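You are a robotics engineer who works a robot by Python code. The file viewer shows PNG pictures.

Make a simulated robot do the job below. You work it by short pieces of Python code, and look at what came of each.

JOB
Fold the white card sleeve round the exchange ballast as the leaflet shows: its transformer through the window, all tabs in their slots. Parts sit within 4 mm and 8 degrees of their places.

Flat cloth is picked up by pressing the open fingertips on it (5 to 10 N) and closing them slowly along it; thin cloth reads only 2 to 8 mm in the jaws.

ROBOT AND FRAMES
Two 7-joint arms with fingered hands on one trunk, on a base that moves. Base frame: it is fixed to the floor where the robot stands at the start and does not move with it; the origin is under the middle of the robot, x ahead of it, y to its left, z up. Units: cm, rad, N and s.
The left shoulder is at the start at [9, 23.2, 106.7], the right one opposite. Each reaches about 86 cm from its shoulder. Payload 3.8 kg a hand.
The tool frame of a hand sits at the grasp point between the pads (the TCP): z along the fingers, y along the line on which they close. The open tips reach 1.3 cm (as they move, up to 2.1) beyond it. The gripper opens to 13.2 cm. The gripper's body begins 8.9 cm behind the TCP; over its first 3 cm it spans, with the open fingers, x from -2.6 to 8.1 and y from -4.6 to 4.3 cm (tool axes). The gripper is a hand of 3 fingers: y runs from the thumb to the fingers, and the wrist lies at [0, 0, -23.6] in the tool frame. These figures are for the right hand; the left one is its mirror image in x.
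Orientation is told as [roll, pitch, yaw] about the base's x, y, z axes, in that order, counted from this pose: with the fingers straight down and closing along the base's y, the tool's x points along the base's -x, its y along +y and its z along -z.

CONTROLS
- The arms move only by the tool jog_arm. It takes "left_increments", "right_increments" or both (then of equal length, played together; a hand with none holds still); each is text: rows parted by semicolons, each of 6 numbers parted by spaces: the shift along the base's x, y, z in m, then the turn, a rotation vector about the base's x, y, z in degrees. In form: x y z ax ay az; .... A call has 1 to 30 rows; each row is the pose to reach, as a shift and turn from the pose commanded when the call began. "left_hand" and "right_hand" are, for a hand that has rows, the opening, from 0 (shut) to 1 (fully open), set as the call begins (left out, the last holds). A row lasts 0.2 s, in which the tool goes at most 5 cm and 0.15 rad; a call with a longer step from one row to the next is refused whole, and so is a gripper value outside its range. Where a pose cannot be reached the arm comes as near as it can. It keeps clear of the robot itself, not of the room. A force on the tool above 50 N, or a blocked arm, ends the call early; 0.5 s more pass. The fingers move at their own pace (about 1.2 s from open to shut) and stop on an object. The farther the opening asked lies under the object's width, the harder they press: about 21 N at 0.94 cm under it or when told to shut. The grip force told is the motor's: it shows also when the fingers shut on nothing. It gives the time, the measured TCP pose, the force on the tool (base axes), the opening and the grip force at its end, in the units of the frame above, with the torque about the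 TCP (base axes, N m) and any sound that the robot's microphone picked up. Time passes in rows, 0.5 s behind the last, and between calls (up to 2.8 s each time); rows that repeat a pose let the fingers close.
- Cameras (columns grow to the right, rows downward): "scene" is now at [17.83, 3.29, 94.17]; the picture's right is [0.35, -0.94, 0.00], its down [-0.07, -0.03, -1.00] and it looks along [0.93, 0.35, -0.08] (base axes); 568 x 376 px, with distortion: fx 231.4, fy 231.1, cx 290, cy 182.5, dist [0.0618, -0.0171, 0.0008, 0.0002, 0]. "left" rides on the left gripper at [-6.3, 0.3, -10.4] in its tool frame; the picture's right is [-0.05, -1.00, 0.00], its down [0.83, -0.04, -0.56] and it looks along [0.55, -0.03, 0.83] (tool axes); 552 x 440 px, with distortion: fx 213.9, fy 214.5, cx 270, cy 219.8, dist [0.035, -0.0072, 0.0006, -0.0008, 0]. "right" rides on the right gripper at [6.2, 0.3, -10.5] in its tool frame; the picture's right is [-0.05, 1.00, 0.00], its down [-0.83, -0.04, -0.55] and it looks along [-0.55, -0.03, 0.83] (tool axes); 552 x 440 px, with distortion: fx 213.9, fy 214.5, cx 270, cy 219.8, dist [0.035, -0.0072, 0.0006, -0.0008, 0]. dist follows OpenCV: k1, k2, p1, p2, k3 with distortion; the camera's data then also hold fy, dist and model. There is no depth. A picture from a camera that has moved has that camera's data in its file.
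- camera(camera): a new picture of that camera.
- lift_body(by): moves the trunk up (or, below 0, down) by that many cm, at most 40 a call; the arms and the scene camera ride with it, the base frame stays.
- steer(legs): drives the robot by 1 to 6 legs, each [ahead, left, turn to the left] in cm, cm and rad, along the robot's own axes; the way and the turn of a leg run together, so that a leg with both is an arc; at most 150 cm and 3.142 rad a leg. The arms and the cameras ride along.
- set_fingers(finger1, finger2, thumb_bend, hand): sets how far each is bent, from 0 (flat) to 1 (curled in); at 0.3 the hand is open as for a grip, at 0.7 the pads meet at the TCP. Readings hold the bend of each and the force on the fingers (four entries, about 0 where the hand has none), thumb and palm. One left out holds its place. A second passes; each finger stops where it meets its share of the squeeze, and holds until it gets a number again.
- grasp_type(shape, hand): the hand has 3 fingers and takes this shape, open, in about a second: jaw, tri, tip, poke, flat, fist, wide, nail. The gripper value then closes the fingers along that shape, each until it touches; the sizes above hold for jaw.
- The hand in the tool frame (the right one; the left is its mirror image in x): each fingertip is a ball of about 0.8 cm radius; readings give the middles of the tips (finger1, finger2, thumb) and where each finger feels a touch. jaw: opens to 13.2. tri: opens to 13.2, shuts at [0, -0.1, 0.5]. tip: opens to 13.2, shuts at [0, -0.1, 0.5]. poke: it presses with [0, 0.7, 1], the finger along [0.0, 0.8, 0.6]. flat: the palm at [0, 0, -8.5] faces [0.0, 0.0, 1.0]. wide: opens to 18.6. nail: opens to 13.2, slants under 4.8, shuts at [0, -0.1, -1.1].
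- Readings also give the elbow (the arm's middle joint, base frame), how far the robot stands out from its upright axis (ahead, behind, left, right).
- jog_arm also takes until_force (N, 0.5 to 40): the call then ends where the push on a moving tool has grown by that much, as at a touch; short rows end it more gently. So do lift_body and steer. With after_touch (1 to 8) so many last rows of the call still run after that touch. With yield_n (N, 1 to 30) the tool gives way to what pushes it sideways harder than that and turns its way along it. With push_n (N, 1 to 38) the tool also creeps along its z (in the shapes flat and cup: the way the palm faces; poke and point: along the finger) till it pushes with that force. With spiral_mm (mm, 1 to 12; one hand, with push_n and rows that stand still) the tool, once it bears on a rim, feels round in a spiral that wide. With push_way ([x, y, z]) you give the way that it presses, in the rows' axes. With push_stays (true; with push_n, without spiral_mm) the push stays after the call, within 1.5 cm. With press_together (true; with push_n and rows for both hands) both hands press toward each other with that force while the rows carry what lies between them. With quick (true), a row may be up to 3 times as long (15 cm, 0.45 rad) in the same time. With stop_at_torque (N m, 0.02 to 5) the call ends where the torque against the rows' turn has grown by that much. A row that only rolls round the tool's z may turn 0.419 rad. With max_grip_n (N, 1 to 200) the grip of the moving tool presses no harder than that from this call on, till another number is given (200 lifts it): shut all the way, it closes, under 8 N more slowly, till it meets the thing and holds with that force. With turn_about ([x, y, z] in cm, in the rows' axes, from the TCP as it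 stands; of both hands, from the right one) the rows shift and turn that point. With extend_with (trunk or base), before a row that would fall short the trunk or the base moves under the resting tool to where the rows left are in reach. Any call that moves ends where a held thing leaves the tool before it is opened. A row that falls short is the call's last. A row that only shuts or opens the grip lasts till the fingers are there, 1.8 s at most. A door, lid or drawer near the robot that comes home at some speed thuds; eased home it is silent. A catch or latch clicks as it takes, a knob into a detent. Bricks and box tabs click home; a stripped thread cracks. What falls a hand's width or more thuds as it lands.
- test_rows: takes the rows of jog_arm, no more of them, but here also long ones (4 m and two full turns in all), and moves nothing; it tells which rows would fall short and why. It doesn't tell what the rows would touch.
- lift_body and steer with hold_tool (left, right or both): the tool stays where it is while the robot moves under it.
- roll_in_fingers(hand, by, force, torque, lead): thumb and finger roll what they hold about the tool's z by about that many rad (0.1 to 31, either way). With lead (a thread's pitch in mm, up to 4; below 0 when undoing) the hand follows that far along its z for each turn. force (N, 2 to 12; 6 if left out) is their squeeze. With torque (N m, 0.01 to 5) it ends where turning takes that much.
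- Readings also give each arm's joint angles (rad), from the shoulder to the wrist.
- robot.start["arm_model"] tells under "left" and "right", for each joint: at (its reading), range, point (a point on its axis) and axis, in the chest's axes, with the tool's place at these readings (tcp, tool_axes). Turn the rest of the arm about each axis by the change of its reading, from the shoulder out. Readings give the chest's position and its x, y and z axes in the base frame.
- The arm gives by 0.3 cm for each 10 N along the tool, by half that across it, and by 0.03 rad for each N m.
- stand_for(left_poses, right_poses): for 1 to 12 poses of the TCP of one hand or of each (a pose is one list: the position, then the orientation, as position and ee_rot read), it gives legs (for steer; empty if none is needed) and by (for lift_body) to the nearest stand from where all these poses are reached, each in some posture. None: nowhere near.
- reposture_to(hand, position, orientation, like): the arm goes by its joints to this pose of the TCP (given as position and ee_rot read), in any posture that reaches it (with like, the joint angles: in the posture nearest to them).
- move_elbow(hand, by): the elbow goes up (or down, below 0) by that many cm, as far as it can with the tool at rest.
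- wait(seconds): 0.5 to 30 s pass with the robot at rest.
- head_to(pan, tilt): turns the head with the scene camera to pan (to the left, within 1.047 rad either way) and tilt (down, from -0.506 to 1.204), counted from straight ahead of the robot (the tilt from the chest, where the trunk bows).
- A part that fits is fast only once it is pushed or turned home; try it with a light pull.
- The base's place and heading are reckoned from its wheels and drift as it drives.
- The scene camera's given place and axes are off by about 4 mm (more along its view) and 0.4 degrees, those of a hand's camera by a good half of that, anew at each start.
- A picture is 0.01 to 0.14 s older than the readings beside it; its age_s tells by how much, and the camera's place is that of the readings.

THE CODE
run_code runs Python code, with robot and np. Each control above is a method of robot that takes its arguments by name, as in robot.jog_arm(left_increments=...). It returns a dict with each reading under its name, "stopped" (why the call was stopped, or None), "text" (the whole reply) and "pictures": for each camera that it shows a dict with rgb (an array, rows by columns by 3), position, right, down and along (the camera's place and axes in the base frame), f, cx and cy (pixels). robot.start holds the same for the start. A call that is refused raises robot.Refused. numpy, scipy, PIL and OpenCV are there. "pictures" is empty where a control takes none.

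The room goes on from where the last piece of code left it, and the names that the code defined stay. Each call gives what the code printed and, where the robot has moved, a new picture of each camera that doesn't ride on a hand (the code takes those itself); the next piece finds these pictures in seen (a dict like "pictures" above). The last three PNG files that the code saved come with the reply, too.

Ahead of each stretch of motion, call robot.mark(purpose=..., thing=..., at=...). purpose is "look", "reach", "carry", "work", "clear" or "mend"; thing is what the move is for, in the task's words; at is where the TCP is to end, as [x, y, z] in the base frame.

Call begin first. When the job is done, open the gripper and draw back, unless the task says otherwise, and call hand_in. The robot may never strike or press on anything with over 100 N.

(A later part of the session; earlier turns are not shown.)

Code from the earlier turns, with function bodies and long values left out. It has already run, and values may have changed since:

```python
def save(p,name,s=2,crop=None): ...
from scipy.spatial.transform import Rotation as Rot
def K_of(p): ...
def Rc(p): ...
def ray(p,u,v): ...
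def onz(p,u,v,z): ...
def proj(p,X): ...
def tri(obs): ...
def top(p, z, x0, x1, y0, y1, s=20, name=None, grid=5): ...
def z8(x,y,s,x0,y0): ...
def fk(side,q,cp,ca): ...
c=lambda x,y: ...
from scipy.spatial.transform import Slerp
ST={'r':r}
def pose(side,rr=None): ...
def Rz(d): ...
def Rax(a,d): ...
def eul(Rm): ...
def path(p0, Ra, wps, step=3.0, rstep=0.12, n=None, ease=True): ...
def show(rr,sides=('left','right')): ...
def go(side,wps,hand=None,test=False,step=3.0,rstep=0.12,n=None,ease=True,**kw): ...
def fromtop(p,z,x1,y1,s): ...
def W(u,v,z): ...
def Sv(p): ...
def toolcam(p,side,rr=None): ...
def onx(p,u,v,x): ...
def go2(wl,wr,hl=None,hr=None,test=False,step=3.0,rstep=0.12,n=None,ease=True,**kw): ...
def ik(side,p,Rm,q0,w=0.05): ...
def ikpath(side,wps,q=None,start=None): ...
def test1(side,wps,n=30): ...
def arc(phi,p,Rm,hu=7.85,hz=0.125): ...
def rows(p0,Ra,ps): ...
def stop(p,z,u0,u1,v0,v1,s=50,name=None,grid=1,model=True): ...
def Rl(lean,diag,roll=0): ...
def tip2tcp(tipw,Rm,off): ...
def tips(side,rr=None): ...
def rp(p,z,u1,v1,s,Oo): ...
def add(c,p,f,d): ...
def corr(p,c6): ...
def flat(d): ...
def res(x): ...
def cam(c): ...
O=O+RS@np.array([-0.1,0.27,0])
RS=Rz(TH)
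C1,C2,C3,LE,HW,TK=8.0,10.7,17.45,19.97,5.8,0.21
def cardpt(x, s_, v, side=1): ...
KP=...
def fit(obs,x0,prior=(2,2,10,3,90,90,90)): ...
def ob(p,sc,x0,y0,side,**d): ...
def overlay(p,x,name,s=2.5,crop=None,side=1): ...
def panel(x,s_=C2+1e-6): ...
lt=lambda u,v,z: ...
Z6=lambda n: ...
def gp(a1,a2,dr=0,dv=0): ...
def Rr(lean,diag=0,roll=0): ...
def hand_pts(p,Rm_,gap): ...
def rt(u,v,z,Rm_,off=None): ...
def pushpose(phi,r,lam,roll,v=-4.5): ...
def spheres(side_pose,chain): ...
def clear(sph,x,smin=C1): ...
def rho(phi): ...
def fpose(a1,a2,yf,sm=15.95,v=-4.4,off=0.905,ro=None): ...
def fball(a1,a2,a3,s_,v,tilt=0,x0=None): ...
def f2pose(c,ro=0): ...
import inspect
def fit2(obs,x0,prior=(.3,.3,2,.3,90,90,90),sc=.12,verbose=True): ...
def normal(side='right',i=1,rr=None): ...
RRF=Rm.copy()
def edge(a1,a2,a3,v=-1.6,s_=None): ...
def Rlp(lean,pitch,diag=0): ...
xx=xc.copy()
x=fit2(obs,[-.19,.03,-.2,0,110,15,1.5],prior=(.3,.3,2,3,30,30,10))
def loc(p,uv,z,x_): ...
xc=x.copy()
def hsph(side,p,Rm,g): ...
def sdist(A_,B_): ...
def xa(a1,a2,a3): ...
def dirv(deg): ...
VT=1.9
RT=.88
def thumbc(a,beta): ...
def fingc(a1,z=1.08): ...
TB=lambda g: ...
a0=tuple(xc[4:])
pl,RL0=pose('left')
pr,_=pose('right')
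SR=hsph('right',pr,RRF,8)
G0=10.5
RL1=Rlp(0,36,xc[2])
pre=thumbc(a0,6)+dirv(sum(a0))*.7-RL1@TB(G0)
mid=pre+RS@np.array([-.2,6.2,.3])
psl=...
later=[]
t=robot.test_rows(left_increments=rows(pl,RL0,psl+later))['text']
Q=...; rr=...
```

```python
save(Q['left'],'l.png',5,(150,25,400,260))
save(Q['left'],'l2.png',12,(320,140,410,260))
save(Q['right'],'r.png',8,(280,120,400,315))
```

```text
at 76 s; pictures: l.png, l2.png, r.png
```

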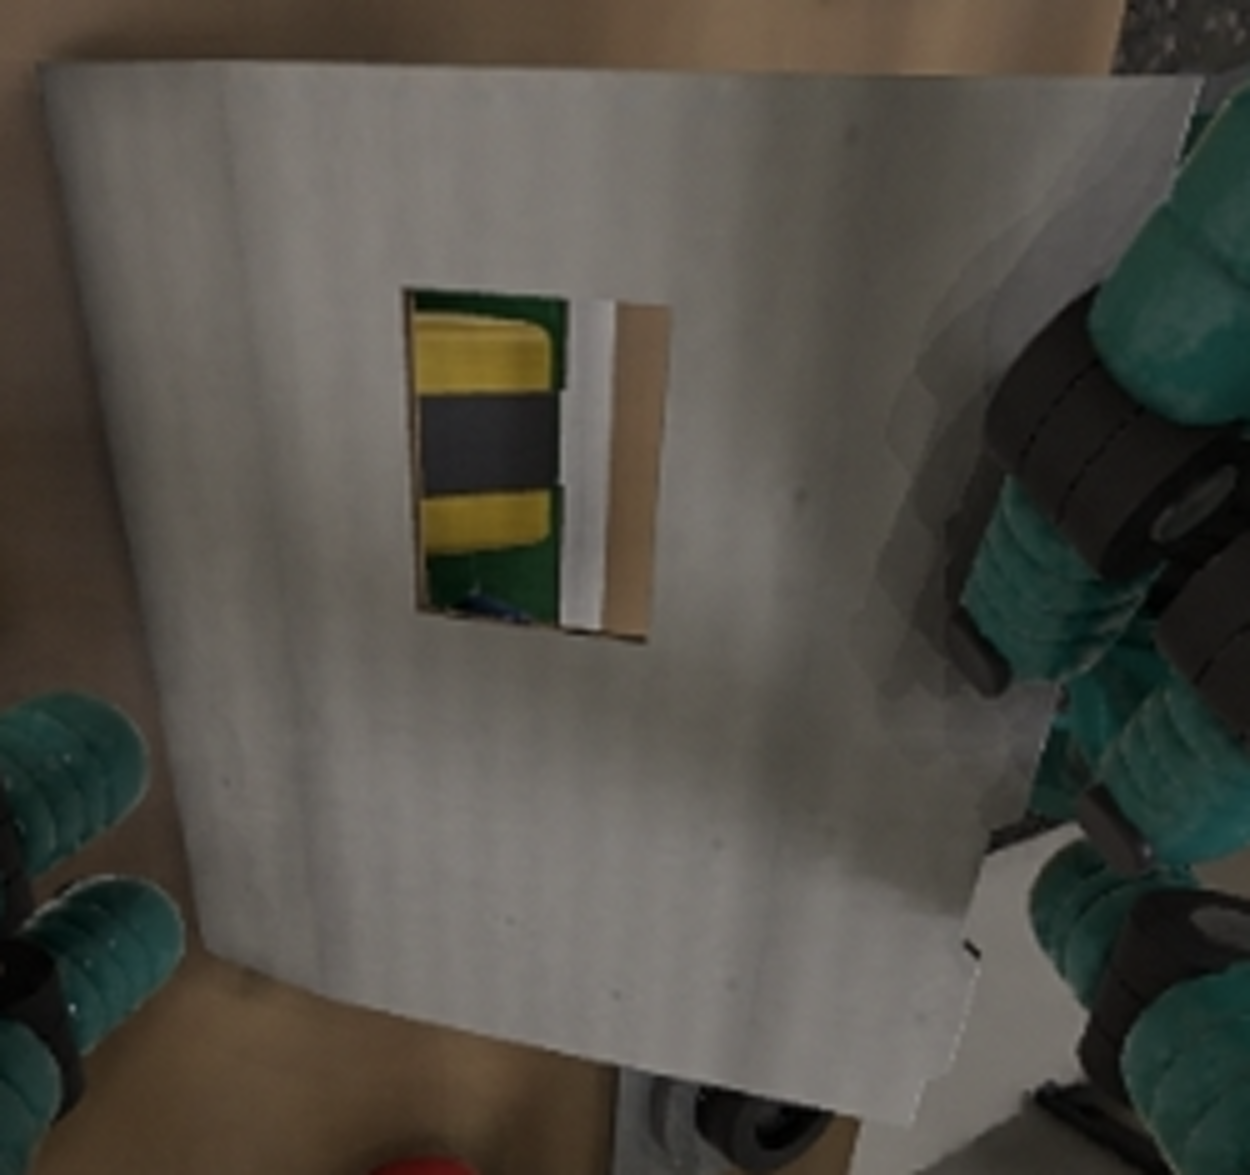

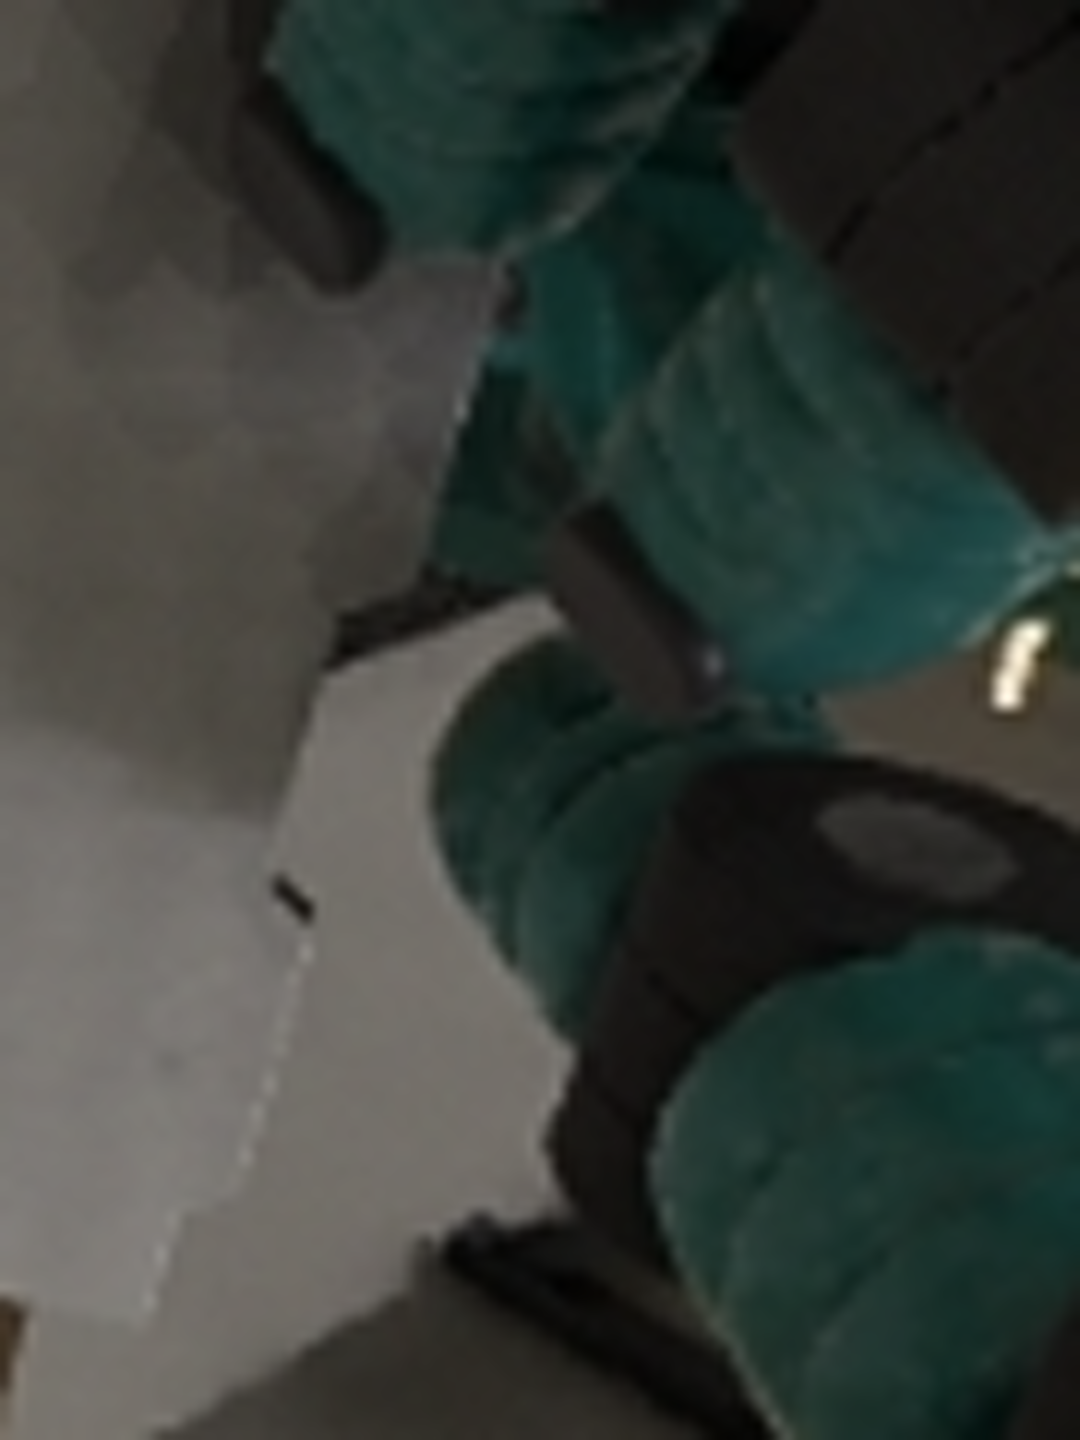

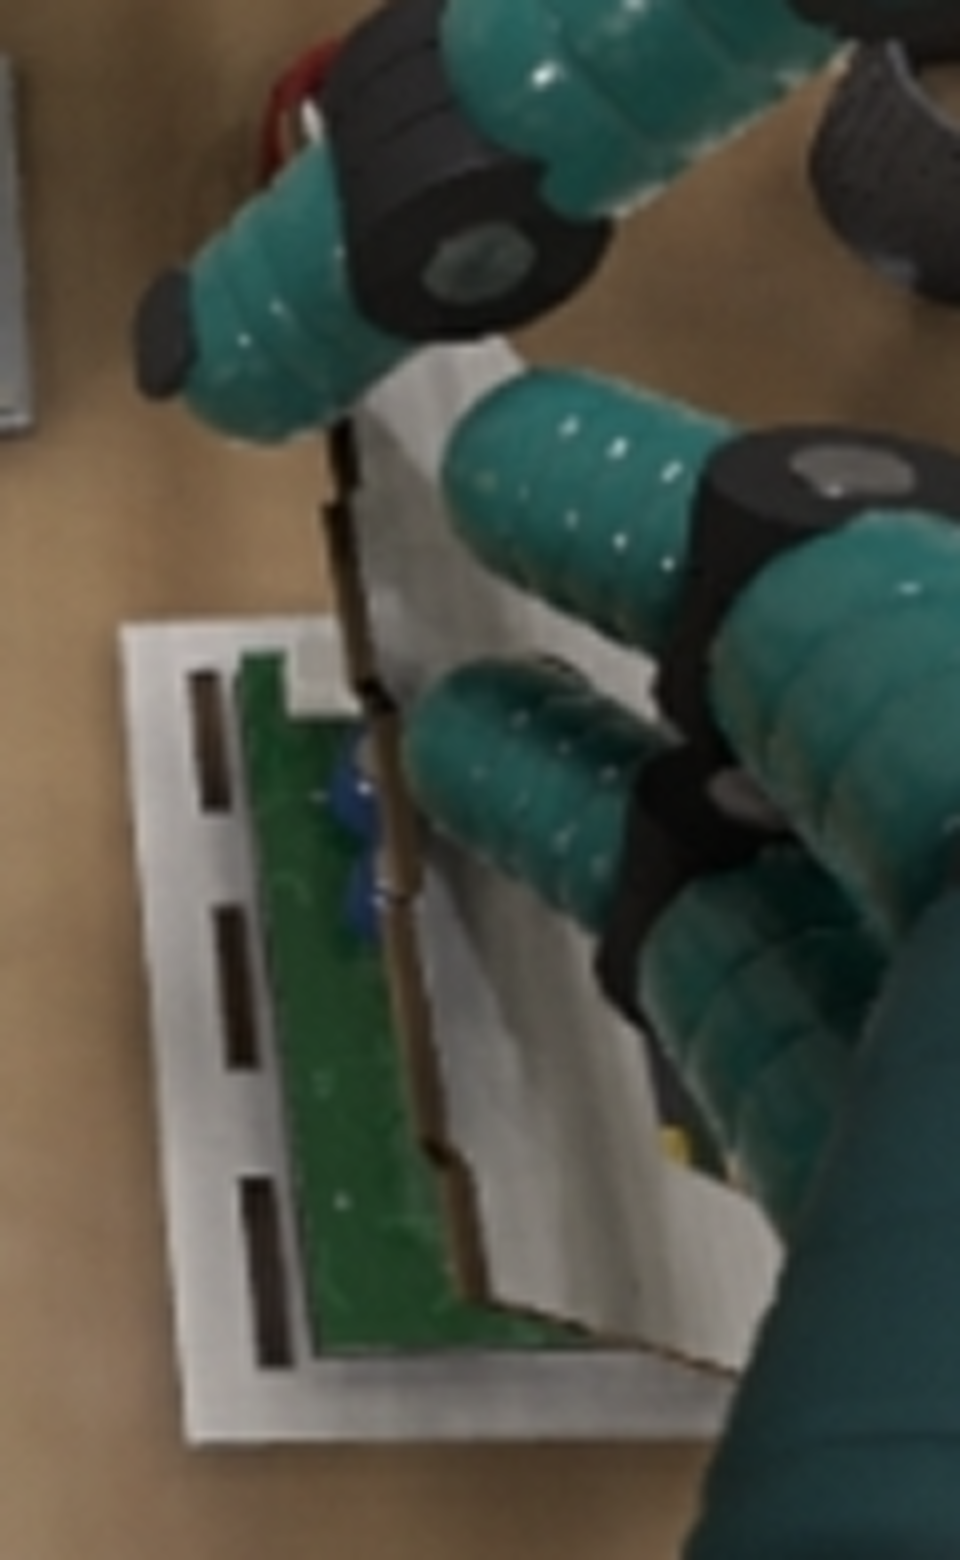

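```python
KP['k1L']=(C1+1e-3,HW); KP['k1R']=(C1+1e-3,-HW)
obs=ob(Q['left'],5,150,25,-1,k1R=(38,63),c2R=(222,60),FR=(1203,77),wNR=(402,287),wFR=(673,306),wNL=(416,611),wFL=(648,644),k1L=(207,950),c2L=(325,997),FL=(912,1127))
obs+=ob(Q['right'],8,280,120,1,NL=(120,626),NR=(189,1442),FR=(457,1298))+ob(Q['right'],8,280,120,-1,FR=(491,1298))
obs+=ob(Q['scene'],7,220,80,1,NL=(211,1167),NR=(933,1104),FL=(140,604),FR=(1010,551),wNL=(574,730),wNR=(768,718),wFR=(799,667))
x=fit2(obs,[-.2,.06,-.12,0,113,15,1.5],prior=(.1,.1,.5,.3,30,30,10))
th=pose('left')[0]+pose('left')[1]@np.array(rr['left_fingertips'][2])
for c,sc,x0,y0 in (('right',8,280,120),('scene',7,220,80),('left',12,320,140)):
    uv=proj(Q[c],th)[0]; print(c,((uv-np.array([x0,y0])+.5)*sc).round(0), 'r px',(.9/np.dot(th-Q[c]['position'],Q[c]['along'])*214*sc).round(0))
print(Sv(th),Sv(cardpt(x,LE,1.9,-1)),Sv(cardpt(x,LE,1.9,1)))
```

```text
x [-1.8000e-01  8.0000e-02 -1.4000e-01  1.0000e-02  1.1476e+02  1.2420e+01
  2.0800e+00] sd [0.06 0.06 0.14 0.26 1.   1.62 2.71] rms 0.59 cam offs [-0.02 -0.   -0.06 -0.02 -0.01 -0.01  0.01 -0.02  0.06]
[('k1R', [0.1, -0.6]), ('c2R', [-0.6, -0.3]), ('FR', [-0.3, 0.4]), ('wNR', [0.6, 0.0]), ('wFR', [-0.2, 0.1]), ('wNL', [0.9, -0.0]), ('wFL', [-0.1, -0.2]), ('k1L', [-0.0, 0.0]), ('c2L', [0.7, 0.5]), ('FL', [-0.7, 0.2]), ('NL', [0.1, 0.2]), ('NR', [-0.4, 0.1]), ('FR', [0.5, 0.2]), ('FR', [-0.3, -0.3]), ('NL', [0.4, 0.1]), ('NR', [0.1, -0.4]), ('FL', [-0.1, 0.2]), ('FR', [0.7, -0.1]), ('wNL', [-0.5, 0.3]), ('wNR', [-1.2, 0.2]), ('wFR', [0.3, -0.6])]
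right [268. 324.] r px 108.0
scene [453. 502.] r px 69.0
left [643. 817.] r px 179.0
[ 0.19782461  1.91638149 11.38280407] [1.09880128 1.98022166 9.95331565] [0.93619397 1.98062342 9.82042961]
at 76 s; pictures: none, as the robot has not moved
```

```python
xc=x.copy(); xc[3]=0; RT=.93
pl,RLm=pose('left'); pr,RRm=pose('right')
thT=np.array(rr['left_fingertips'][2]); th=pl+RLm@thT; f2=pr+RRm@np.array(rr['right_fingertips'][1])
a0=xc[4:].copy()
def face(a,s_,v,h): # ball centre h above the outer face
    xx=xa(*a); ang=a[0]+a[1]+(a[2] if s_>C3 else 0); return cardpt(xx,s_,v,-1)+(.8+h)*dirv(ang-90)
print('f2 now',Sv(f2).round(2),'model',Sv(face(a0,19.6,-1.7,0)).round(2))
key=np.array([a0,(111,19,3.5),(108,29,5),(105,42,5)])
def ai(t): return np.array([np.interp(t,[0,.18,.52,1],key[:,k]) for k in range(3)])
nrm=dirv(122.5)
tp=lambda a,over: cardpt(xa(*a),LE,1.85,-1)+(RT-over)*nrm
TL=[th+(tp(a0,0)-th)*k for k in(.45,.85,1.05)]; TR=[f2]*3
for t,h,s_ in zip([.06,.17,.32,.48,.64,.79,.92,1],[0,.05,.12,.2,.25,.25,.25,.25],[19.6,19.55,19.4,19.15,18.85,18.5,18.2,18.0]):
    a=ai(t); TL.append(tp(a,min(.2,.1+t*.4))); TR.append(face(a,s_,-1.7-.5*t,h))
psl=[(pl+c-th,RLm) for c in TL]; psr=[(pr+c-f2,RRm) for c in TR]
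for c,d,l,r in zip(TL,TR,psl,psr): print(Sv(c).round(2),Sv(d).round(2),sdist(hsph('left',*l,10.5),hsph('right',*r,8)),Sv(l[0]+RLm@np.array([1.2,5.95,.5])).round(2))
print(Sv(fingc(105)))
A={'left_increments':rows(pl,RLm,psl),'right_increments':rows(pr,RRm,psr)}
print(robot.test_rows(**A)['text'][:60])
```

```text
f2 now [ 1.8  -1.63 10.28] model [ 1.94 -1.62 10.17]
[ 0.38  1.92 11.09] [ 1.8  -1.63 10.28] (0.42, (34, 15)) [10.19  2.93  3.83]
[ 0.54  1.93 10.83] [ 1.8  -1.63 10.28] (0.38, (34, 15)) [10.35  2.93  3.57]
[ 0.62  1.93 10.71] [ 1.8  -1.63 10.28] (0.38, (34, 15)) [10.43  2.94  3.44]
[ 0.58  1.93 10.55] [ 1.86 -1.65 10.11] (0.39, (34, 15)) [10.39  2.94  3.29]
[ 0.46  1.93 10.35] [ 1.77 -1.71  9.99] (0.44, (34, 15)) [10.27  2.94  3.09]
[ 0.15  1.93 10.  ] [ 1.58 -1.78  9.67] (0.52, (34, 15)) [9.96 2.94 2.74]
[-0.18  1.93  9.62] [ 1.47 -1.86  9.27] (0.62, (34, 15)) [9.63 2.94 2.36]
[-0.49  1.93  9.23] [ 1.41 -1.94  8.82] (0.75, (34, 15)) [9.32 2.94 1.97]
[-0.76  1.93  8.85] [ 1.42 -2.02  8.33] (0.89, (36, 15)) [9.05 2.94 1.58]
[-0.98  1.94  8.5 ] [ 1.46 -2.08  7.92] (1.02, (36, 15)) [8.83 2.94 1.23]
[-1.11  1.94  8.28] [ 1.51 -2.12  7.67] (1.11, (36, 15)) [8.7  2.94 1.01]
[8.4980107 1.9619399 1.08     ]
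every row is in reach
left fingertips at the last pose, as n
at 76 s; pictures: scene
```

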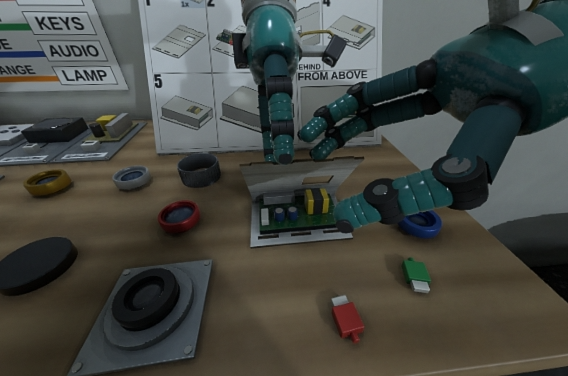

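```python
A={'left_increments':rows(pl,RLm,psl[:6]),'right_increments':rows(pr,RRm,psr[:6])}
robot.mark(purpose='work',thing='white card sleeve',at=psl[5][0].tolist())
rr=robot.jog_arm(**A); ST['r']=rr; show(rr); normal('left',2); normal(); print(tips('left'),tips('right'))
Q={c:cam(c) for c in ['scene','left','right']}
xx=xa(*ai(.32))
overlay(Q['scene'],xx,'s.png',7,(220,80,400,250)); overlay(Q['right'],xx,'r.png',4,(200,100,440,330)); overlay(Q['left'],xx,'l.png',5,(150,15,400,260),side=-1)
```

```text
stopped: None t 77.3
left [67.26, -6.77, 91.68] [-0.629, -0.009, -1.357] F [-1.3, -0.2, 3.2] M [-0.04, 0.08, -0.05] gap 10.46 grip 0.1 
   tips [[-1.2, 5.97, 0.51], [1.22, 5.93, 0.55], [-0.05, -6.34, 0.4]] ff [0.0, 0.0, 0.0, 0.0, 3.1, 0.0] q [1.669, 0.187, -1.545, 0.672, -0.955, 1.792, -2.346]
right [59.74, -12.03, 96.12] [-0.017, 1.045, -1.364] F [0.2, -0.2, 0.1] M [0.02, 0.02, 0.02] gap 7.97 grip 0.1 
   tips [[1.26, 4.83, 0.5], [-1.18, 4.79, 0.47], [-0.03, -4.86, 0.45]] ff [0.0, 0.0, 0.0, 0.1, 0.0, 0.0] q [0.803, 1.223, -0.883, 2.182, 1.99, -0.665, 0.695]
   left_touch : [None, None, [0.03, -5.65, 0.47]]
   left joints allow a turn about the tool's z of : [0.698, -5.585]
   right joints allow a turn about the tool's z of : [2.967, -3.84]
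ball-contact [-0.52 -0.07  0.46] normal 138.0 F(sleeve) [-1.3  0.1  3.2] ff [0.0, 0.0, 0.0]
Traceback (most recent call last):
  File "code71", line 3, in <module>
    rr=robot.jog_arm(**A); ST['r']=rr; show(rr); normal('left',2); normal(); print(tips('left'),tips('right'))
                                                                   ~~~~~~^^
  File "code60", line 3, in normal
    rr=rr or ST['r']; p,Rm=pose(side,rr); t=rr[side+'_touch']
                                            ~~^^^^^^^^^^^^^^^
KeyError: 'right_touch'
at 77 s; pictures: scene
```

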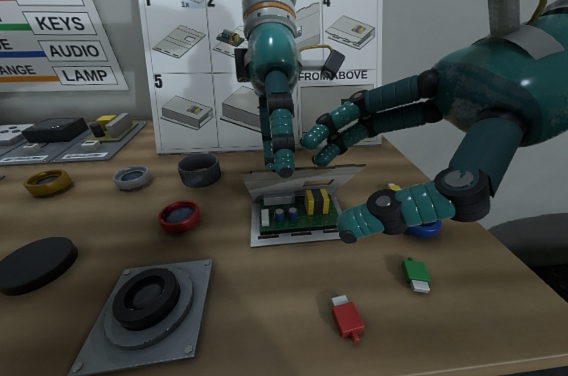

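```python
def normal(side='right',i=1,rr=None):
    rr=rr or ST['r']; p,Rm=pose(side,rr); t=rr.get(side+'_touch')
    if not t or t[i] is None: print(side,i,'no touch'); return
    d=RS.T@Rm@(np.array(rr[side+'_fingertips'][i])-np.array(t[i])); print(side,i,'ball-contact',d.round(2),'normal',np.degrees(np.arctan2(d[2],d[0])).round(0),'F(sleeve)',(RS.T@np.array(rr[side+'_force'])).round(1),'ff',rr[side+'_finger forces']); return d
print(tips('left'),tips('right'))
Q={c:cam(c) for c in ['scene','left','right']}
xx=xa(*ai(.32)); print(xx)
overlay(Q['scene'],xx,'s.png',7,(220,80,400,250)); overlay(Q['right'],xx,'r.png',8,(280,120,400,315)); overlay(Q['left'],xx,'l.png',5,(150,15,400,260),side=-1)
```

```text
[[ 9.81  0.62  2.77]
 [ 9.76  3.04  2.74]
 [-0.08  1.86 10.09]] [[ 1.64 -0.56 11.92]
 [ 1.59 -1.81  9.82]
 [-8.05 -1.3  10.91]]
[-1.82331745e-01  8.33812421e-02 -1.41564461e-01  0.00000000e+00
  1.09764706e+02  2.31176471e+01  4.11764706e+00]
at 77 s; pictures: s.png, r.png, l.png
```

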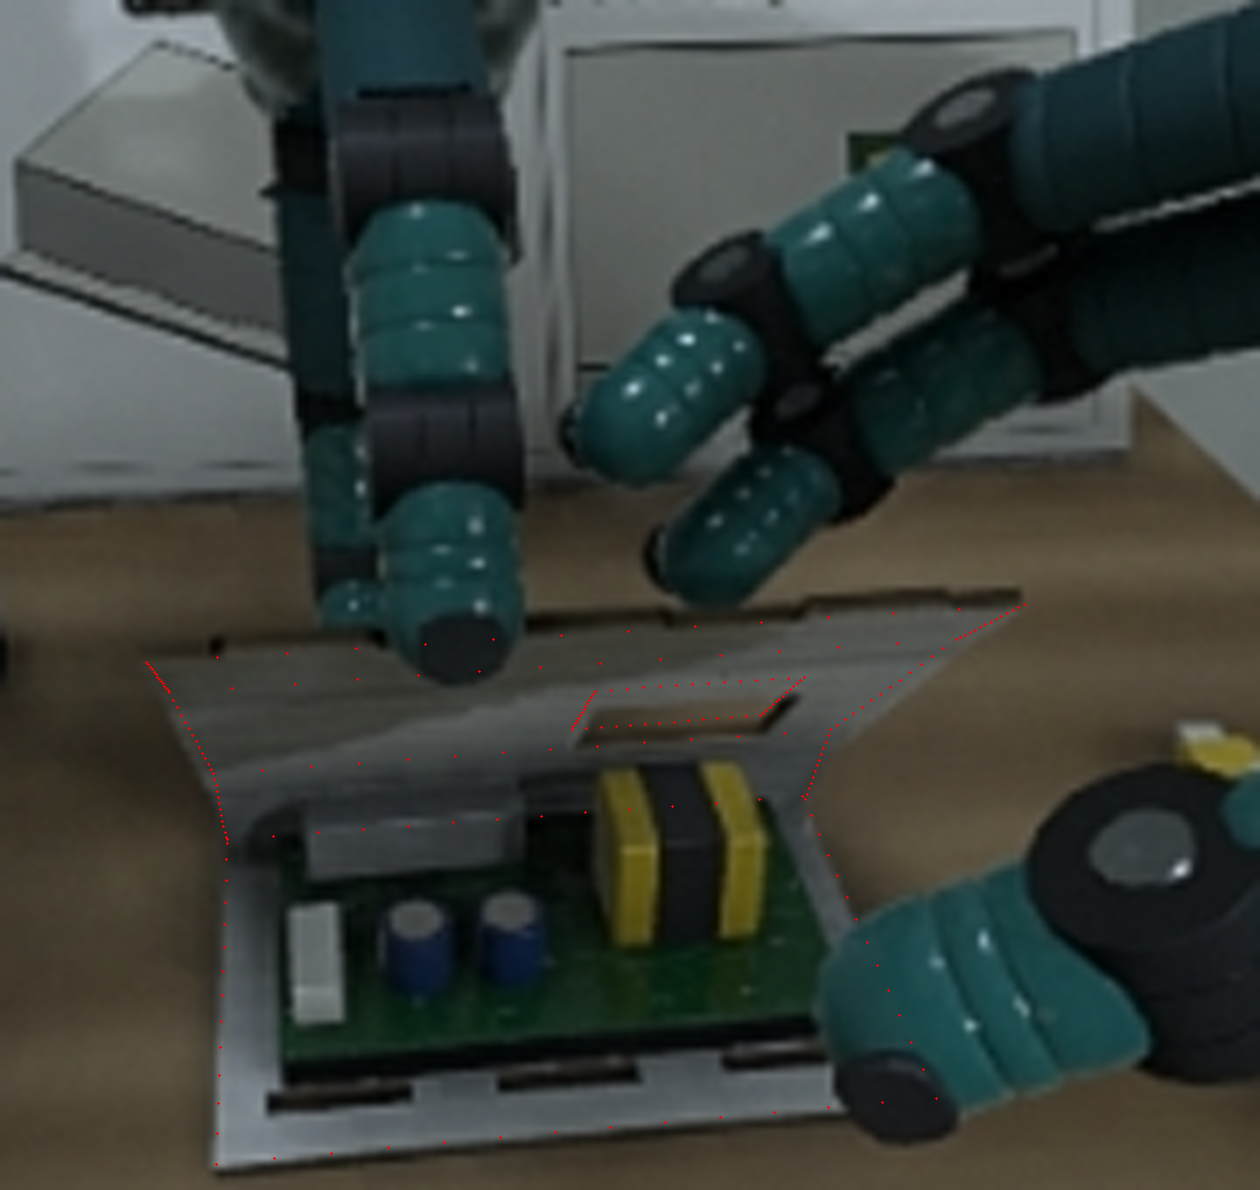

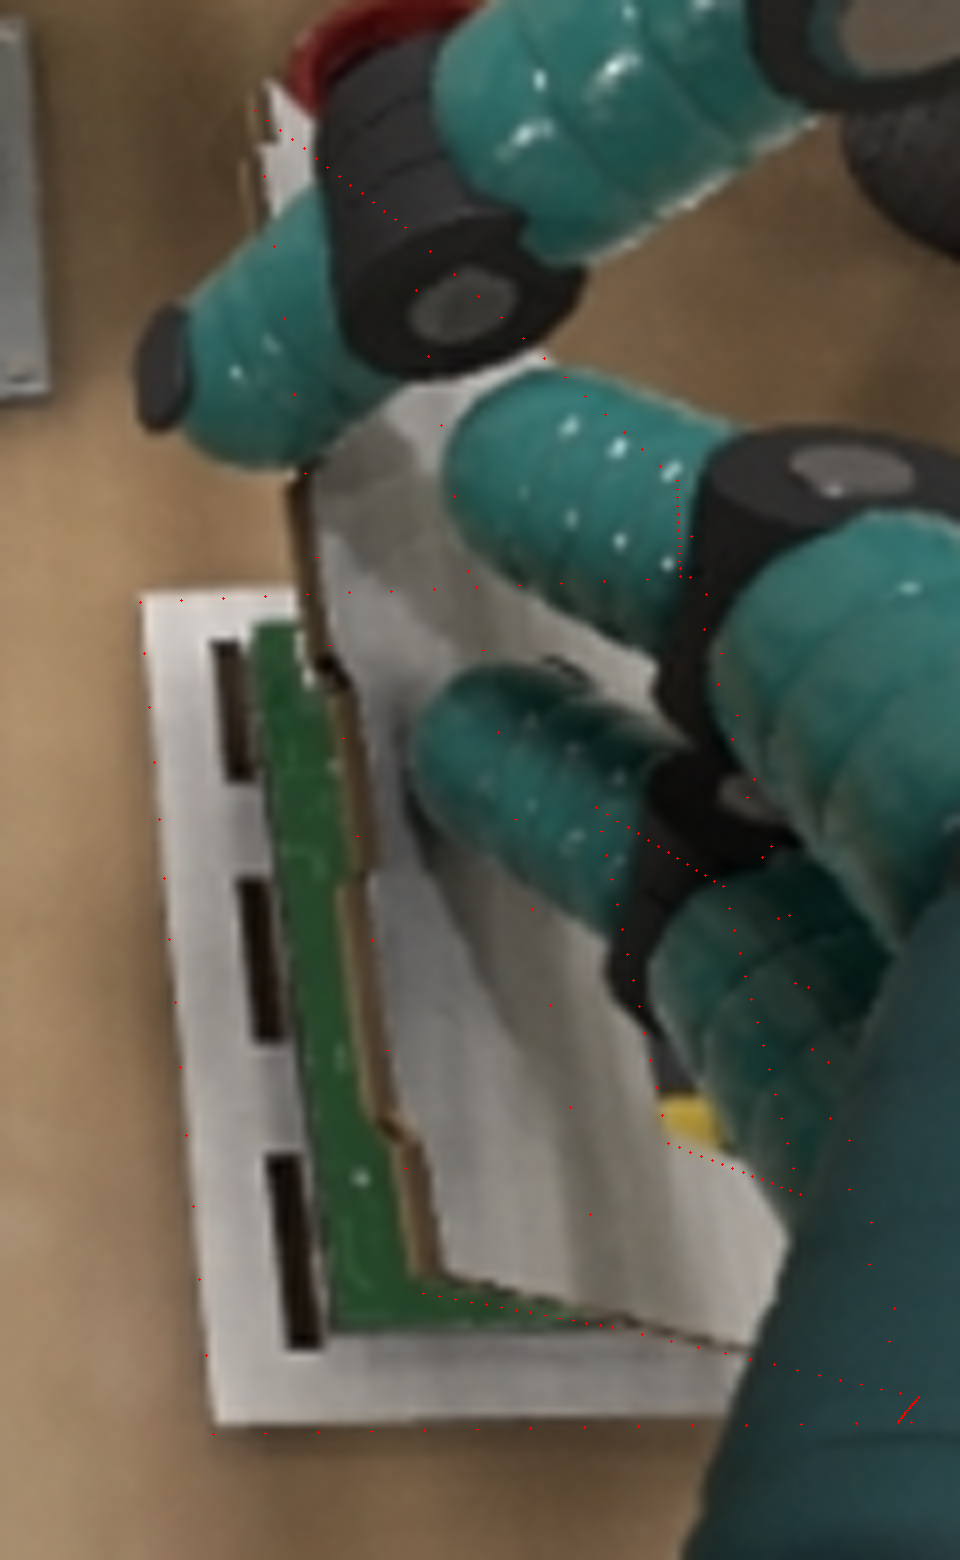

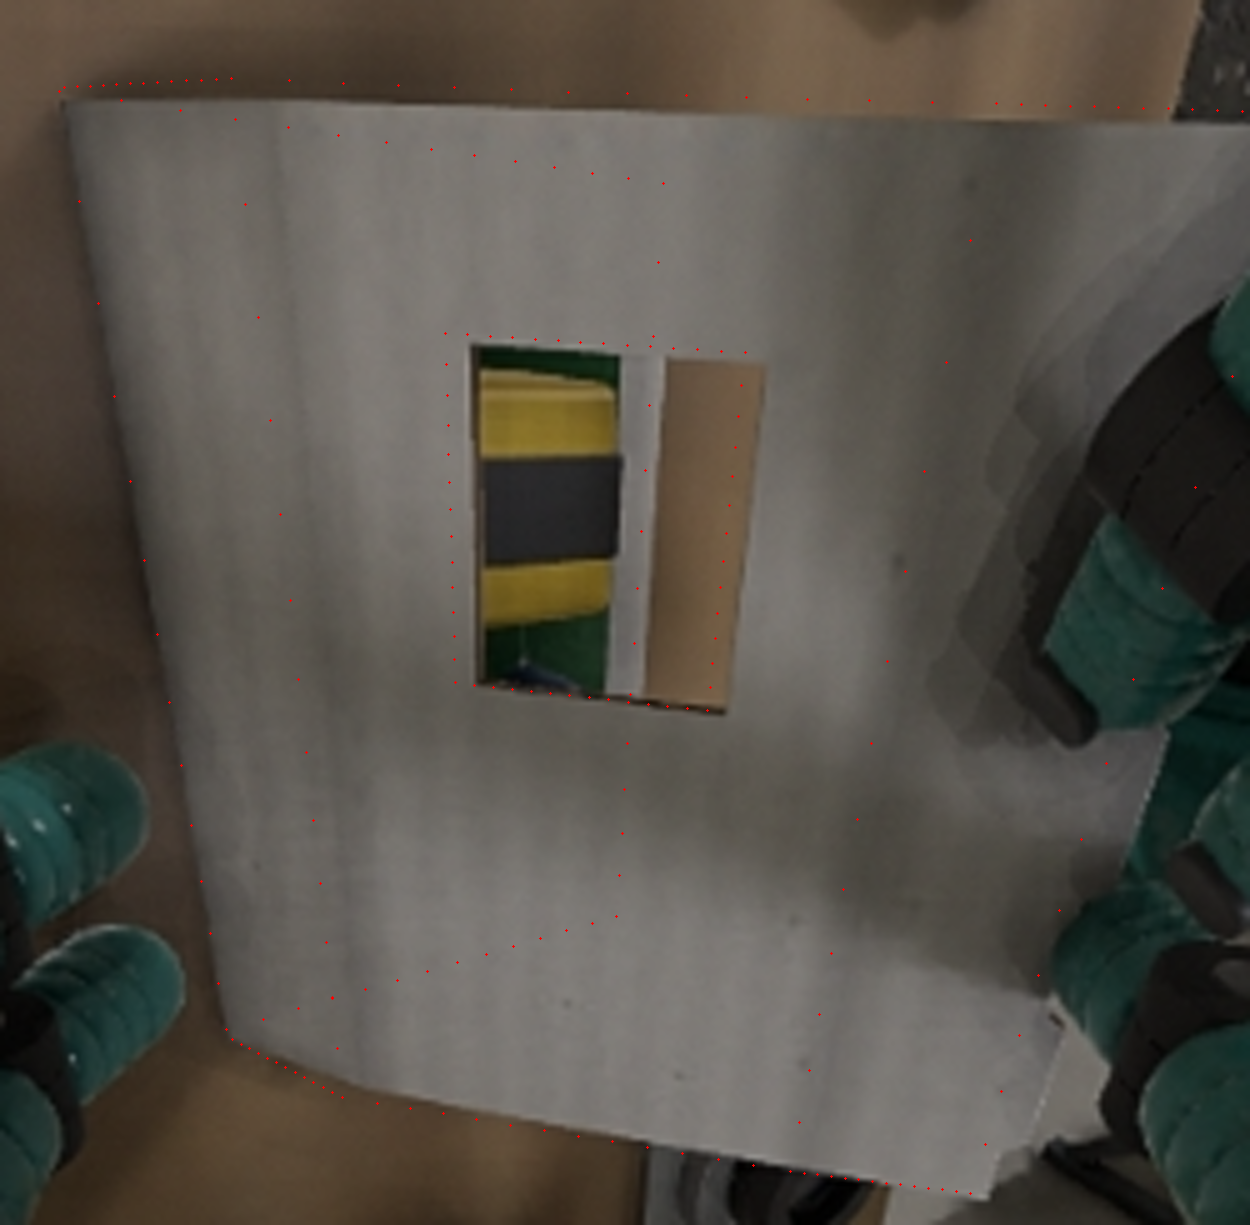

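```python
obs=ob(Q['left'],5,150,15,-1,k1R=(64,103),c2R=(276,101),wNR=(471,344),wFR=(769,365),wNL=(475,686),wFL=(727,715),k1L=(232,1040),c2L=(360,1087),FL=(989,1198))
obs+=ob(Q['right'],8,280,120,1,NL=(140,595),NR=(217,1422),FR=(412,1272))+ob(Q['right'],8,280,120,-1,FR=(446,1274),FL=(272,80))
obs+=ob(Q['scene'],7,220,80,1,NL=(213,1167),FL=(145,660),FR=(1022,605),wNL=(577,752),wNR=(771,738),wFR=(802,695))
x=fit2(obs,[-.2,.06,-.12,0,115,15,1.5],prior=(.2,.2,.5,.3,30,30,10))
print(Sv(cardpt(x,LE,1.9,-1)),Sv(cardpt(x,LE,1.9,1)),tips('left')[2])
for nm,p,sc,x0,y0,pts in [('right',Q['right'],8,280,120,dict(NL=((140,595),.25),NR=((217,1422),.25),s1F=((211,642),.25),s1B=((243,642),.25),s3F=((287,1348),.25),s3B=((322,1348),.25),bFL=((252,622),.81),bFR=((338,1328),.81)))]:
    print(nm,{k:loc(p,z8(*v,sc,x0,y0),z,x)[:2].tolist() for k,(v,z) in pts.items()})
w=robot.wait.__doc__; print(rr['text'])
```

```text
x [-2.1000e-01  1.5000e-01 -1.8000e-01 -7.0000e-02  1.1795e+02  1.3410e+01
  9.7000e-01] sd [0.07 0.07 0.13 0.26 1.02 1.7  2.97] rms 0.73 cam offs [ 0.05 -0.03 -0.05 -0.05 -0.04 -0.01 -0.    0.04  0.07]
[('k1R', [0.0, -0.5]), ('c2R', [-0.4, -0.1]), ('wNR', [0.7, 0.3]), ('wFR', [-0.5, -0.0]), ('wNL', [1.0, -0.2]), ('wFL', [-0.2, -0.2]), ('k1L', [-0.4, -0.0]), ('c2L', [1.1, 0.5]), ('FL', [-1.3, 0.6]), ('NL', [0.1, 0.0]), ('NR', [-0.4, 0.3]), ('FR', [0.6, 0.3]), ('FR', [-0.3, -0.5]), ('FL', [-0.4, 0.1]), ('NL', [0.3, 0.2]), ('FL', [-0.2, 0.4]), ('FR', [0.6, 0.1]), ('wNL', [-0.5, -0.4]), ('wNR', [-1.2, -0.4]), ('wFR', [0.7, -0.2])]
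[0.46588556 2.04627161 9.48892844] [0.31048076 2.04675445 9.34768711] [-0.08  1.86 10.09]
right {'NL': [0.02, 5.82], 'NR': [0.08, -5.74], 's1F': [1.0, 4.96], 's1B': [1.46, 4.94], 's3F': [1.0, -4.92], 's3B': [1.41, -4.93], 'bFL': [1.52, 4.93], 'bFR': [1.53, -4.79]}
clock: 77.3
left_position: [67.26, -6.77, 91.68]
left_ee_rot: [-0.629, -0.009, -1.357]
left_force: [-1.3, -0.2, 3.2]
left_moment: [-0.04, 0.08, -0.05]
left_finger_gap: 10.46
left_grip_force: 0.1
left_shape: jaw
left_bend: [0.39, 0.39, 0.38]
left_finger forces: [0.0, 0.0, 0.0, 0.0, 3.1, 0.0]
left_fingertips: [[-1.2, 5.97, 0.51], [1.22, 5.93, 0.55], [-0.05, -6.34, 0.4]]
left_touch: [-, -, [0.03, -5.65, 0.47]]
left_joint angles: [1.669, 0.187, -1.545, 0.672, -0.955, 1.792, -2.346]
left_elbow: [55.05, 9.72, 116.74]
right_position: [59.74, -12.03, 96.12]
right_ee_rot: [-0.017, 1.045, -1.364]
right_force: [0.2, -0.2, 0.1]
right_moment: [0.02, 0.02, 0.02]
right_finger_gap: 7.97
right_grip_force: 0.1
right_shape: nail
right_bend: [0.46, 0.46, 0.46]
right_finger forces: [0.0, 0.0, 0.0, 0.1, 0.0, 0.0]
right_fingertips: [[1.26, 4.83, 0.5], [-1.18, 4.79, 0.47], [-0.03, -4.86, 0.45]]
right_joint angles: [0.803, 1.223, -0.883, 2.182, 1.99, -0.665, 0.695]
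right_elbow: [53.69, -59.68, 110.68]
left joints allow a turn about the tool's z of: [0.698, -5.585]
right joints allow a turn about the tool's z of: [2.967, -3.84]
trunk travel left (down, up): [-48.0, 0.2]
robot x, y, heading: [25.39, -13.54, 0.217]
stands out: [62.8, 28.0, 31.1, 58.1]
chest position: [23.58, -13.77, 118.24]
chest axes: [[0.968, 0.2143, -0.1305], [-0.2162, 0.9764, -0.0001], [0.1274, 0.0283, 0.9915]]
head pan, tilt: [-0.122, 0.618]
at 77 s; pictures: none, as the robot has not moved
```

```python
xc=x.copy(); xc[3]=0; a0=xc[4:].copy()
pl,RLm=pose('left'); pr,RRm=pose('right')
th=pl+RLm@np.array(rr['left_fingertips'][2]); f2=pr+RRm@np.array(rr['right_fingertips'][1])
tipc=lambda a: cardpt(xa(*a),LE,1.9,0)
def fingc(a1,z=1.08,r=.77):
    o=cardpt(xa(a1,0,0),C1+1e-4,VT,-1)+r*dirv(a1-90); return o+dirv(a1)*(O[2]+z-o[2])/np.sin(np.radians(a1))
for a in [a0,(112,22,3),(108,29,4),(105,35,4),(103,43,5)]:
    t=th+tipc(a)-tipc(a0); d=Sv(t)-Sv(fingc(a[0])); print(np.round(a,1),Sv(t).round(2),Sv(fingc(a[0])).round(2),'chord',np.linalg.norm(d[[0,2]]).round(2),'pitch',np.degrees(np.arctan2(d[2],-d[0])).round(1))
aT=(105,35,4); tT=th+tipc(aT)-tipc(a0)-.08*dirv(128)
d=Sv(tT)-Sv(fingc(105,1.1)); pt=np.degrees(np.arctan2(d[2],-d[0]))-.6; ch=np.linalg.norm(d[[0,2]]); print(pt,ch)
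GC=10.5-(12.29-ch)-.1; print('gap cmd',GC)
thN=np.array(rr['left_fingertips'][2])+np.array([0,(10.5-GC)/2,0])
RT_=Rlp(0,pt,xc[2]); psl=[];psr=[]
rad=(10.5-GC)/2
for t,pf,h,s_ in zip([.08,.25,.5,.75,.92,1],[.15,.45,.75,.95,1,1],[.25]*6,[19.35,19.2,19,18.8,18.6,18.5]):
    a=a0+(np.array(aT)-a0)*t; Rm=Slerp([0,1],Rot.from_matrix([RLm,RT_]))(pf).as_matrix()
    c=th+tipc(a)-tipc(a0)-dirv(128)*(.08*t+(rad-.04)*(1-t))
    psl.append((c-Rm@thN,Rm)); psr.append((pr+face(a,s_,-1.9-.2*t,h)-f2,RRm))
    print(a.round(1),Sv(c).round(2),Sv(psl[-1][0]+Rm@np.array([1.2,5.95-rad,.53])).round(2),Sv(fingc(a[0])).round(2),Sv(psr[-1][0]-pr+f2).round(2),sdist(hsph('left',*psl[-1],GC),hsph('right',*psr[-1],8)))
A={'left_increments':rows(pl,RLm,psl),'right_increments':rows(pr,RRm,psr)}
print(robot.test_rows(**A)['text'][:300]); print([(j['range']) for j in robot.start['arm_model']['left']['joints']] if 'joints' in robot.start['arm_model']['left'] else robot.start['arm_model']['left'].keys())
```

```text
[118.   13.4   1. ] [-0.08  1.86 10.09] [8.27 2.02 1.08] chord 12.28 pitch 47.2
[112  22   3] [-0.2   1.86  9.85] [8.35 2.02 1.08] chord 12.25 pitch 45.7
[108  29   4] [-0.38  1.87  9.53] [8.4  2.02 1.08] chord 12.19 pitch 43.9
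[105  35   4] [-0.56  1.87  9.2 ] [8.45 2.02 1.08] chord 12.13 pitch 42.0
[103  43   5] [-1.06  1.87  8.4 ] [8.47 2.02 1.08] chord 12.02 pitch 37.5
41.316643298341084 12.031953360309215
gap cmd 10.141953360309216
[116.9  15.1   1.2] [-0.04  1.86  9.92] [9.43 3.03 2.66] [8.29 2.02 1.08] [ 1.58 -1.77  9.7 ] (0.56, (34, 15))
[114.7  18.8   1.7] [-0.14  1.86  9.8 ] [9.13 3.05 2.27] [8.32 2.02 1.08] [ 1.58 -1.81  9.5 ] (0.59, (34, 15))
[111.5  24.2   2.5] [-0.28  1.86  9.6 ] [8.78 3.06 1.82] [8.36 2.02 1.08] [ 1.59 -1.86  9.23] (0.65, (34, 15))
[108.2  29.6   3.2] [-0.41  1.87  9.38] [8.51 3.08 1.44] [8.4  2.02 1.08] [ 1.61 -1.91  8.95] (0.7, (36, 15))
[106.   33.3   3.8] [-0.48  1.87  9.22] [8.4  3.08 1.24] [8.43 2.02 1.08] [ 1.7  -1.94  8.72] (0.75, (36, 15))
[105.  35.   4.] [-0.51  1.87  9.14] [8.37 3.08 1.16] [8.45 2.02 1.08] [ 1.75 -1.96  8.6 ] (0.78, (36, 15))
every row is in reach
left fingertips at the last pose, as now bent (base frame): [[70.8, -7.1, 85.9], [70.2, -4.8, 85.9], [61.5, -8.0, 94.2]]
right fingertips at the last pose, as now bent (base frame): [[64.4, -10.1, 95.6], [64.6, -11.3, 93.5], [55.1, -12.9, 94.6]]
dict_keys(['at', 'range', 'point', 'axis', 'slides', 'tcp', 'tool_axes'])
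at 77 s; pictures: scene
```

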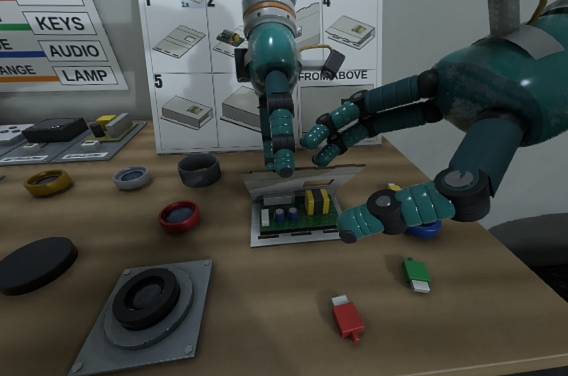

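```python
psl=[(p-dirv(128)*.06,Rm) for p,Rm in psl]
A={'left_increments':rows(pl,RLm,psl),'right_increments':rows(pr,RRm,psr)}
robot.mark(purpose='work',thing='white card sleeve',at=psl[-1][0].tolist())
rr=robot.jog_arm(**A,left_hand=GC/13.33); ST['r']=rr; show(rr); [normal('left',i) for i in range(3)]; normal(); print(tips('left'),tips('right'))
Q={c:cam(c) for c in ['scene','left','right']}
xx=xa(*aT)
overlay(Q['scene'],xx,'s.png',7,(220,80,400,250)); overlay(Q['right'],xx,'r.png',8,(260,120,400,315)); overlay(Q['left'],xx,'l.png',5,(150,5,410,260),side=-1)
```

```text
stopped: None t 79.0
left [66.64, -6.89, 90.4] [-0.711, 0.003, -1.352] F [0.8, 1.0, 7.8] M [0.13, -0.38, 0.02] gap 10.26 grip 4.9 
   tips [[-1.16, 5.87, 0.47], [1.14, 6.12, 0.55], [0.03, -6.34, 0.3]] ff [2.2, 3.9, 0.0, 0.0, 3.0, 0.1] q [1.634, 0.08, -1.553, 0.456, -0.948, 1.894, -2.436]
right [59.95, -12.03, 94.9] [-0.01, 1.044, -1.362] F [0.7, -0.3, 2.1] M [0.0, -0.06, -0.01] gap 8.05 grip 0.0 
   tips [[1.26, 4.83, 0.5], [-1.22, 4.82, 0.62], [-0.03, -4.86, 0.45]] ff [0.0, 1.8, 0.0, 0.0, 0.0, 0.0] q [0.78, 1.204, -0.89, 2.157, 1.983, -0.663, 0.661]
   left_touch : [[-0.94, 6.03, 1.14], [1.22, 5.91, 1.08], [-0.02, -5.42, 0.35]]
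   right_touch : [None, [-1.62, 4.48, 0.83], None]
   left joints allow a turn about the tool's z of : [0.524, -5.585]
   right joints allow a turn about the tool's z of : [2.967, -3.665]
left 0 ball-contact [ 0.32 -0.22  0.61] normal 63.0 F(sleeve) [1.  0.8 7.8] ff [2.2, 3.9, 0.0, 0.0, 3.0, 0.1]
left 1 ball-contact [ 0.51 -0.08  0.26] normal 28.0 F(sleeve) [1.  0.8 7.8] ff [2.2, 3.9, 0.0, 0.0, 3.0, 0.1]
left 2 ball-contact [-0.66  0.05  0.64] normal 136.0 F(sleeve) [1.  0.8 7.8] ff [2.2, 3.9, 0.0, 0.0, 3.0, 0.1]
right 1 ball-contact [0.34 0.02 0.45] normal 53.0 F(sleeve) [ 0.6 -0.4  2.1] ff [0.0, 1.8, 0.0, 0.0, 0.0, 0.0]
[[ 8.8   0.75  1.21]
 [ 8.93  3.05  0.99]
 [-0.35  1.89  9.31]] [[ 1.85 -0.63 10.71]
 [ 1.83 -1.77  8.51]
 [-7.85 -1.33  9.67]]
at 79 s; pictures: scene, s.png, r.png, l.png
```

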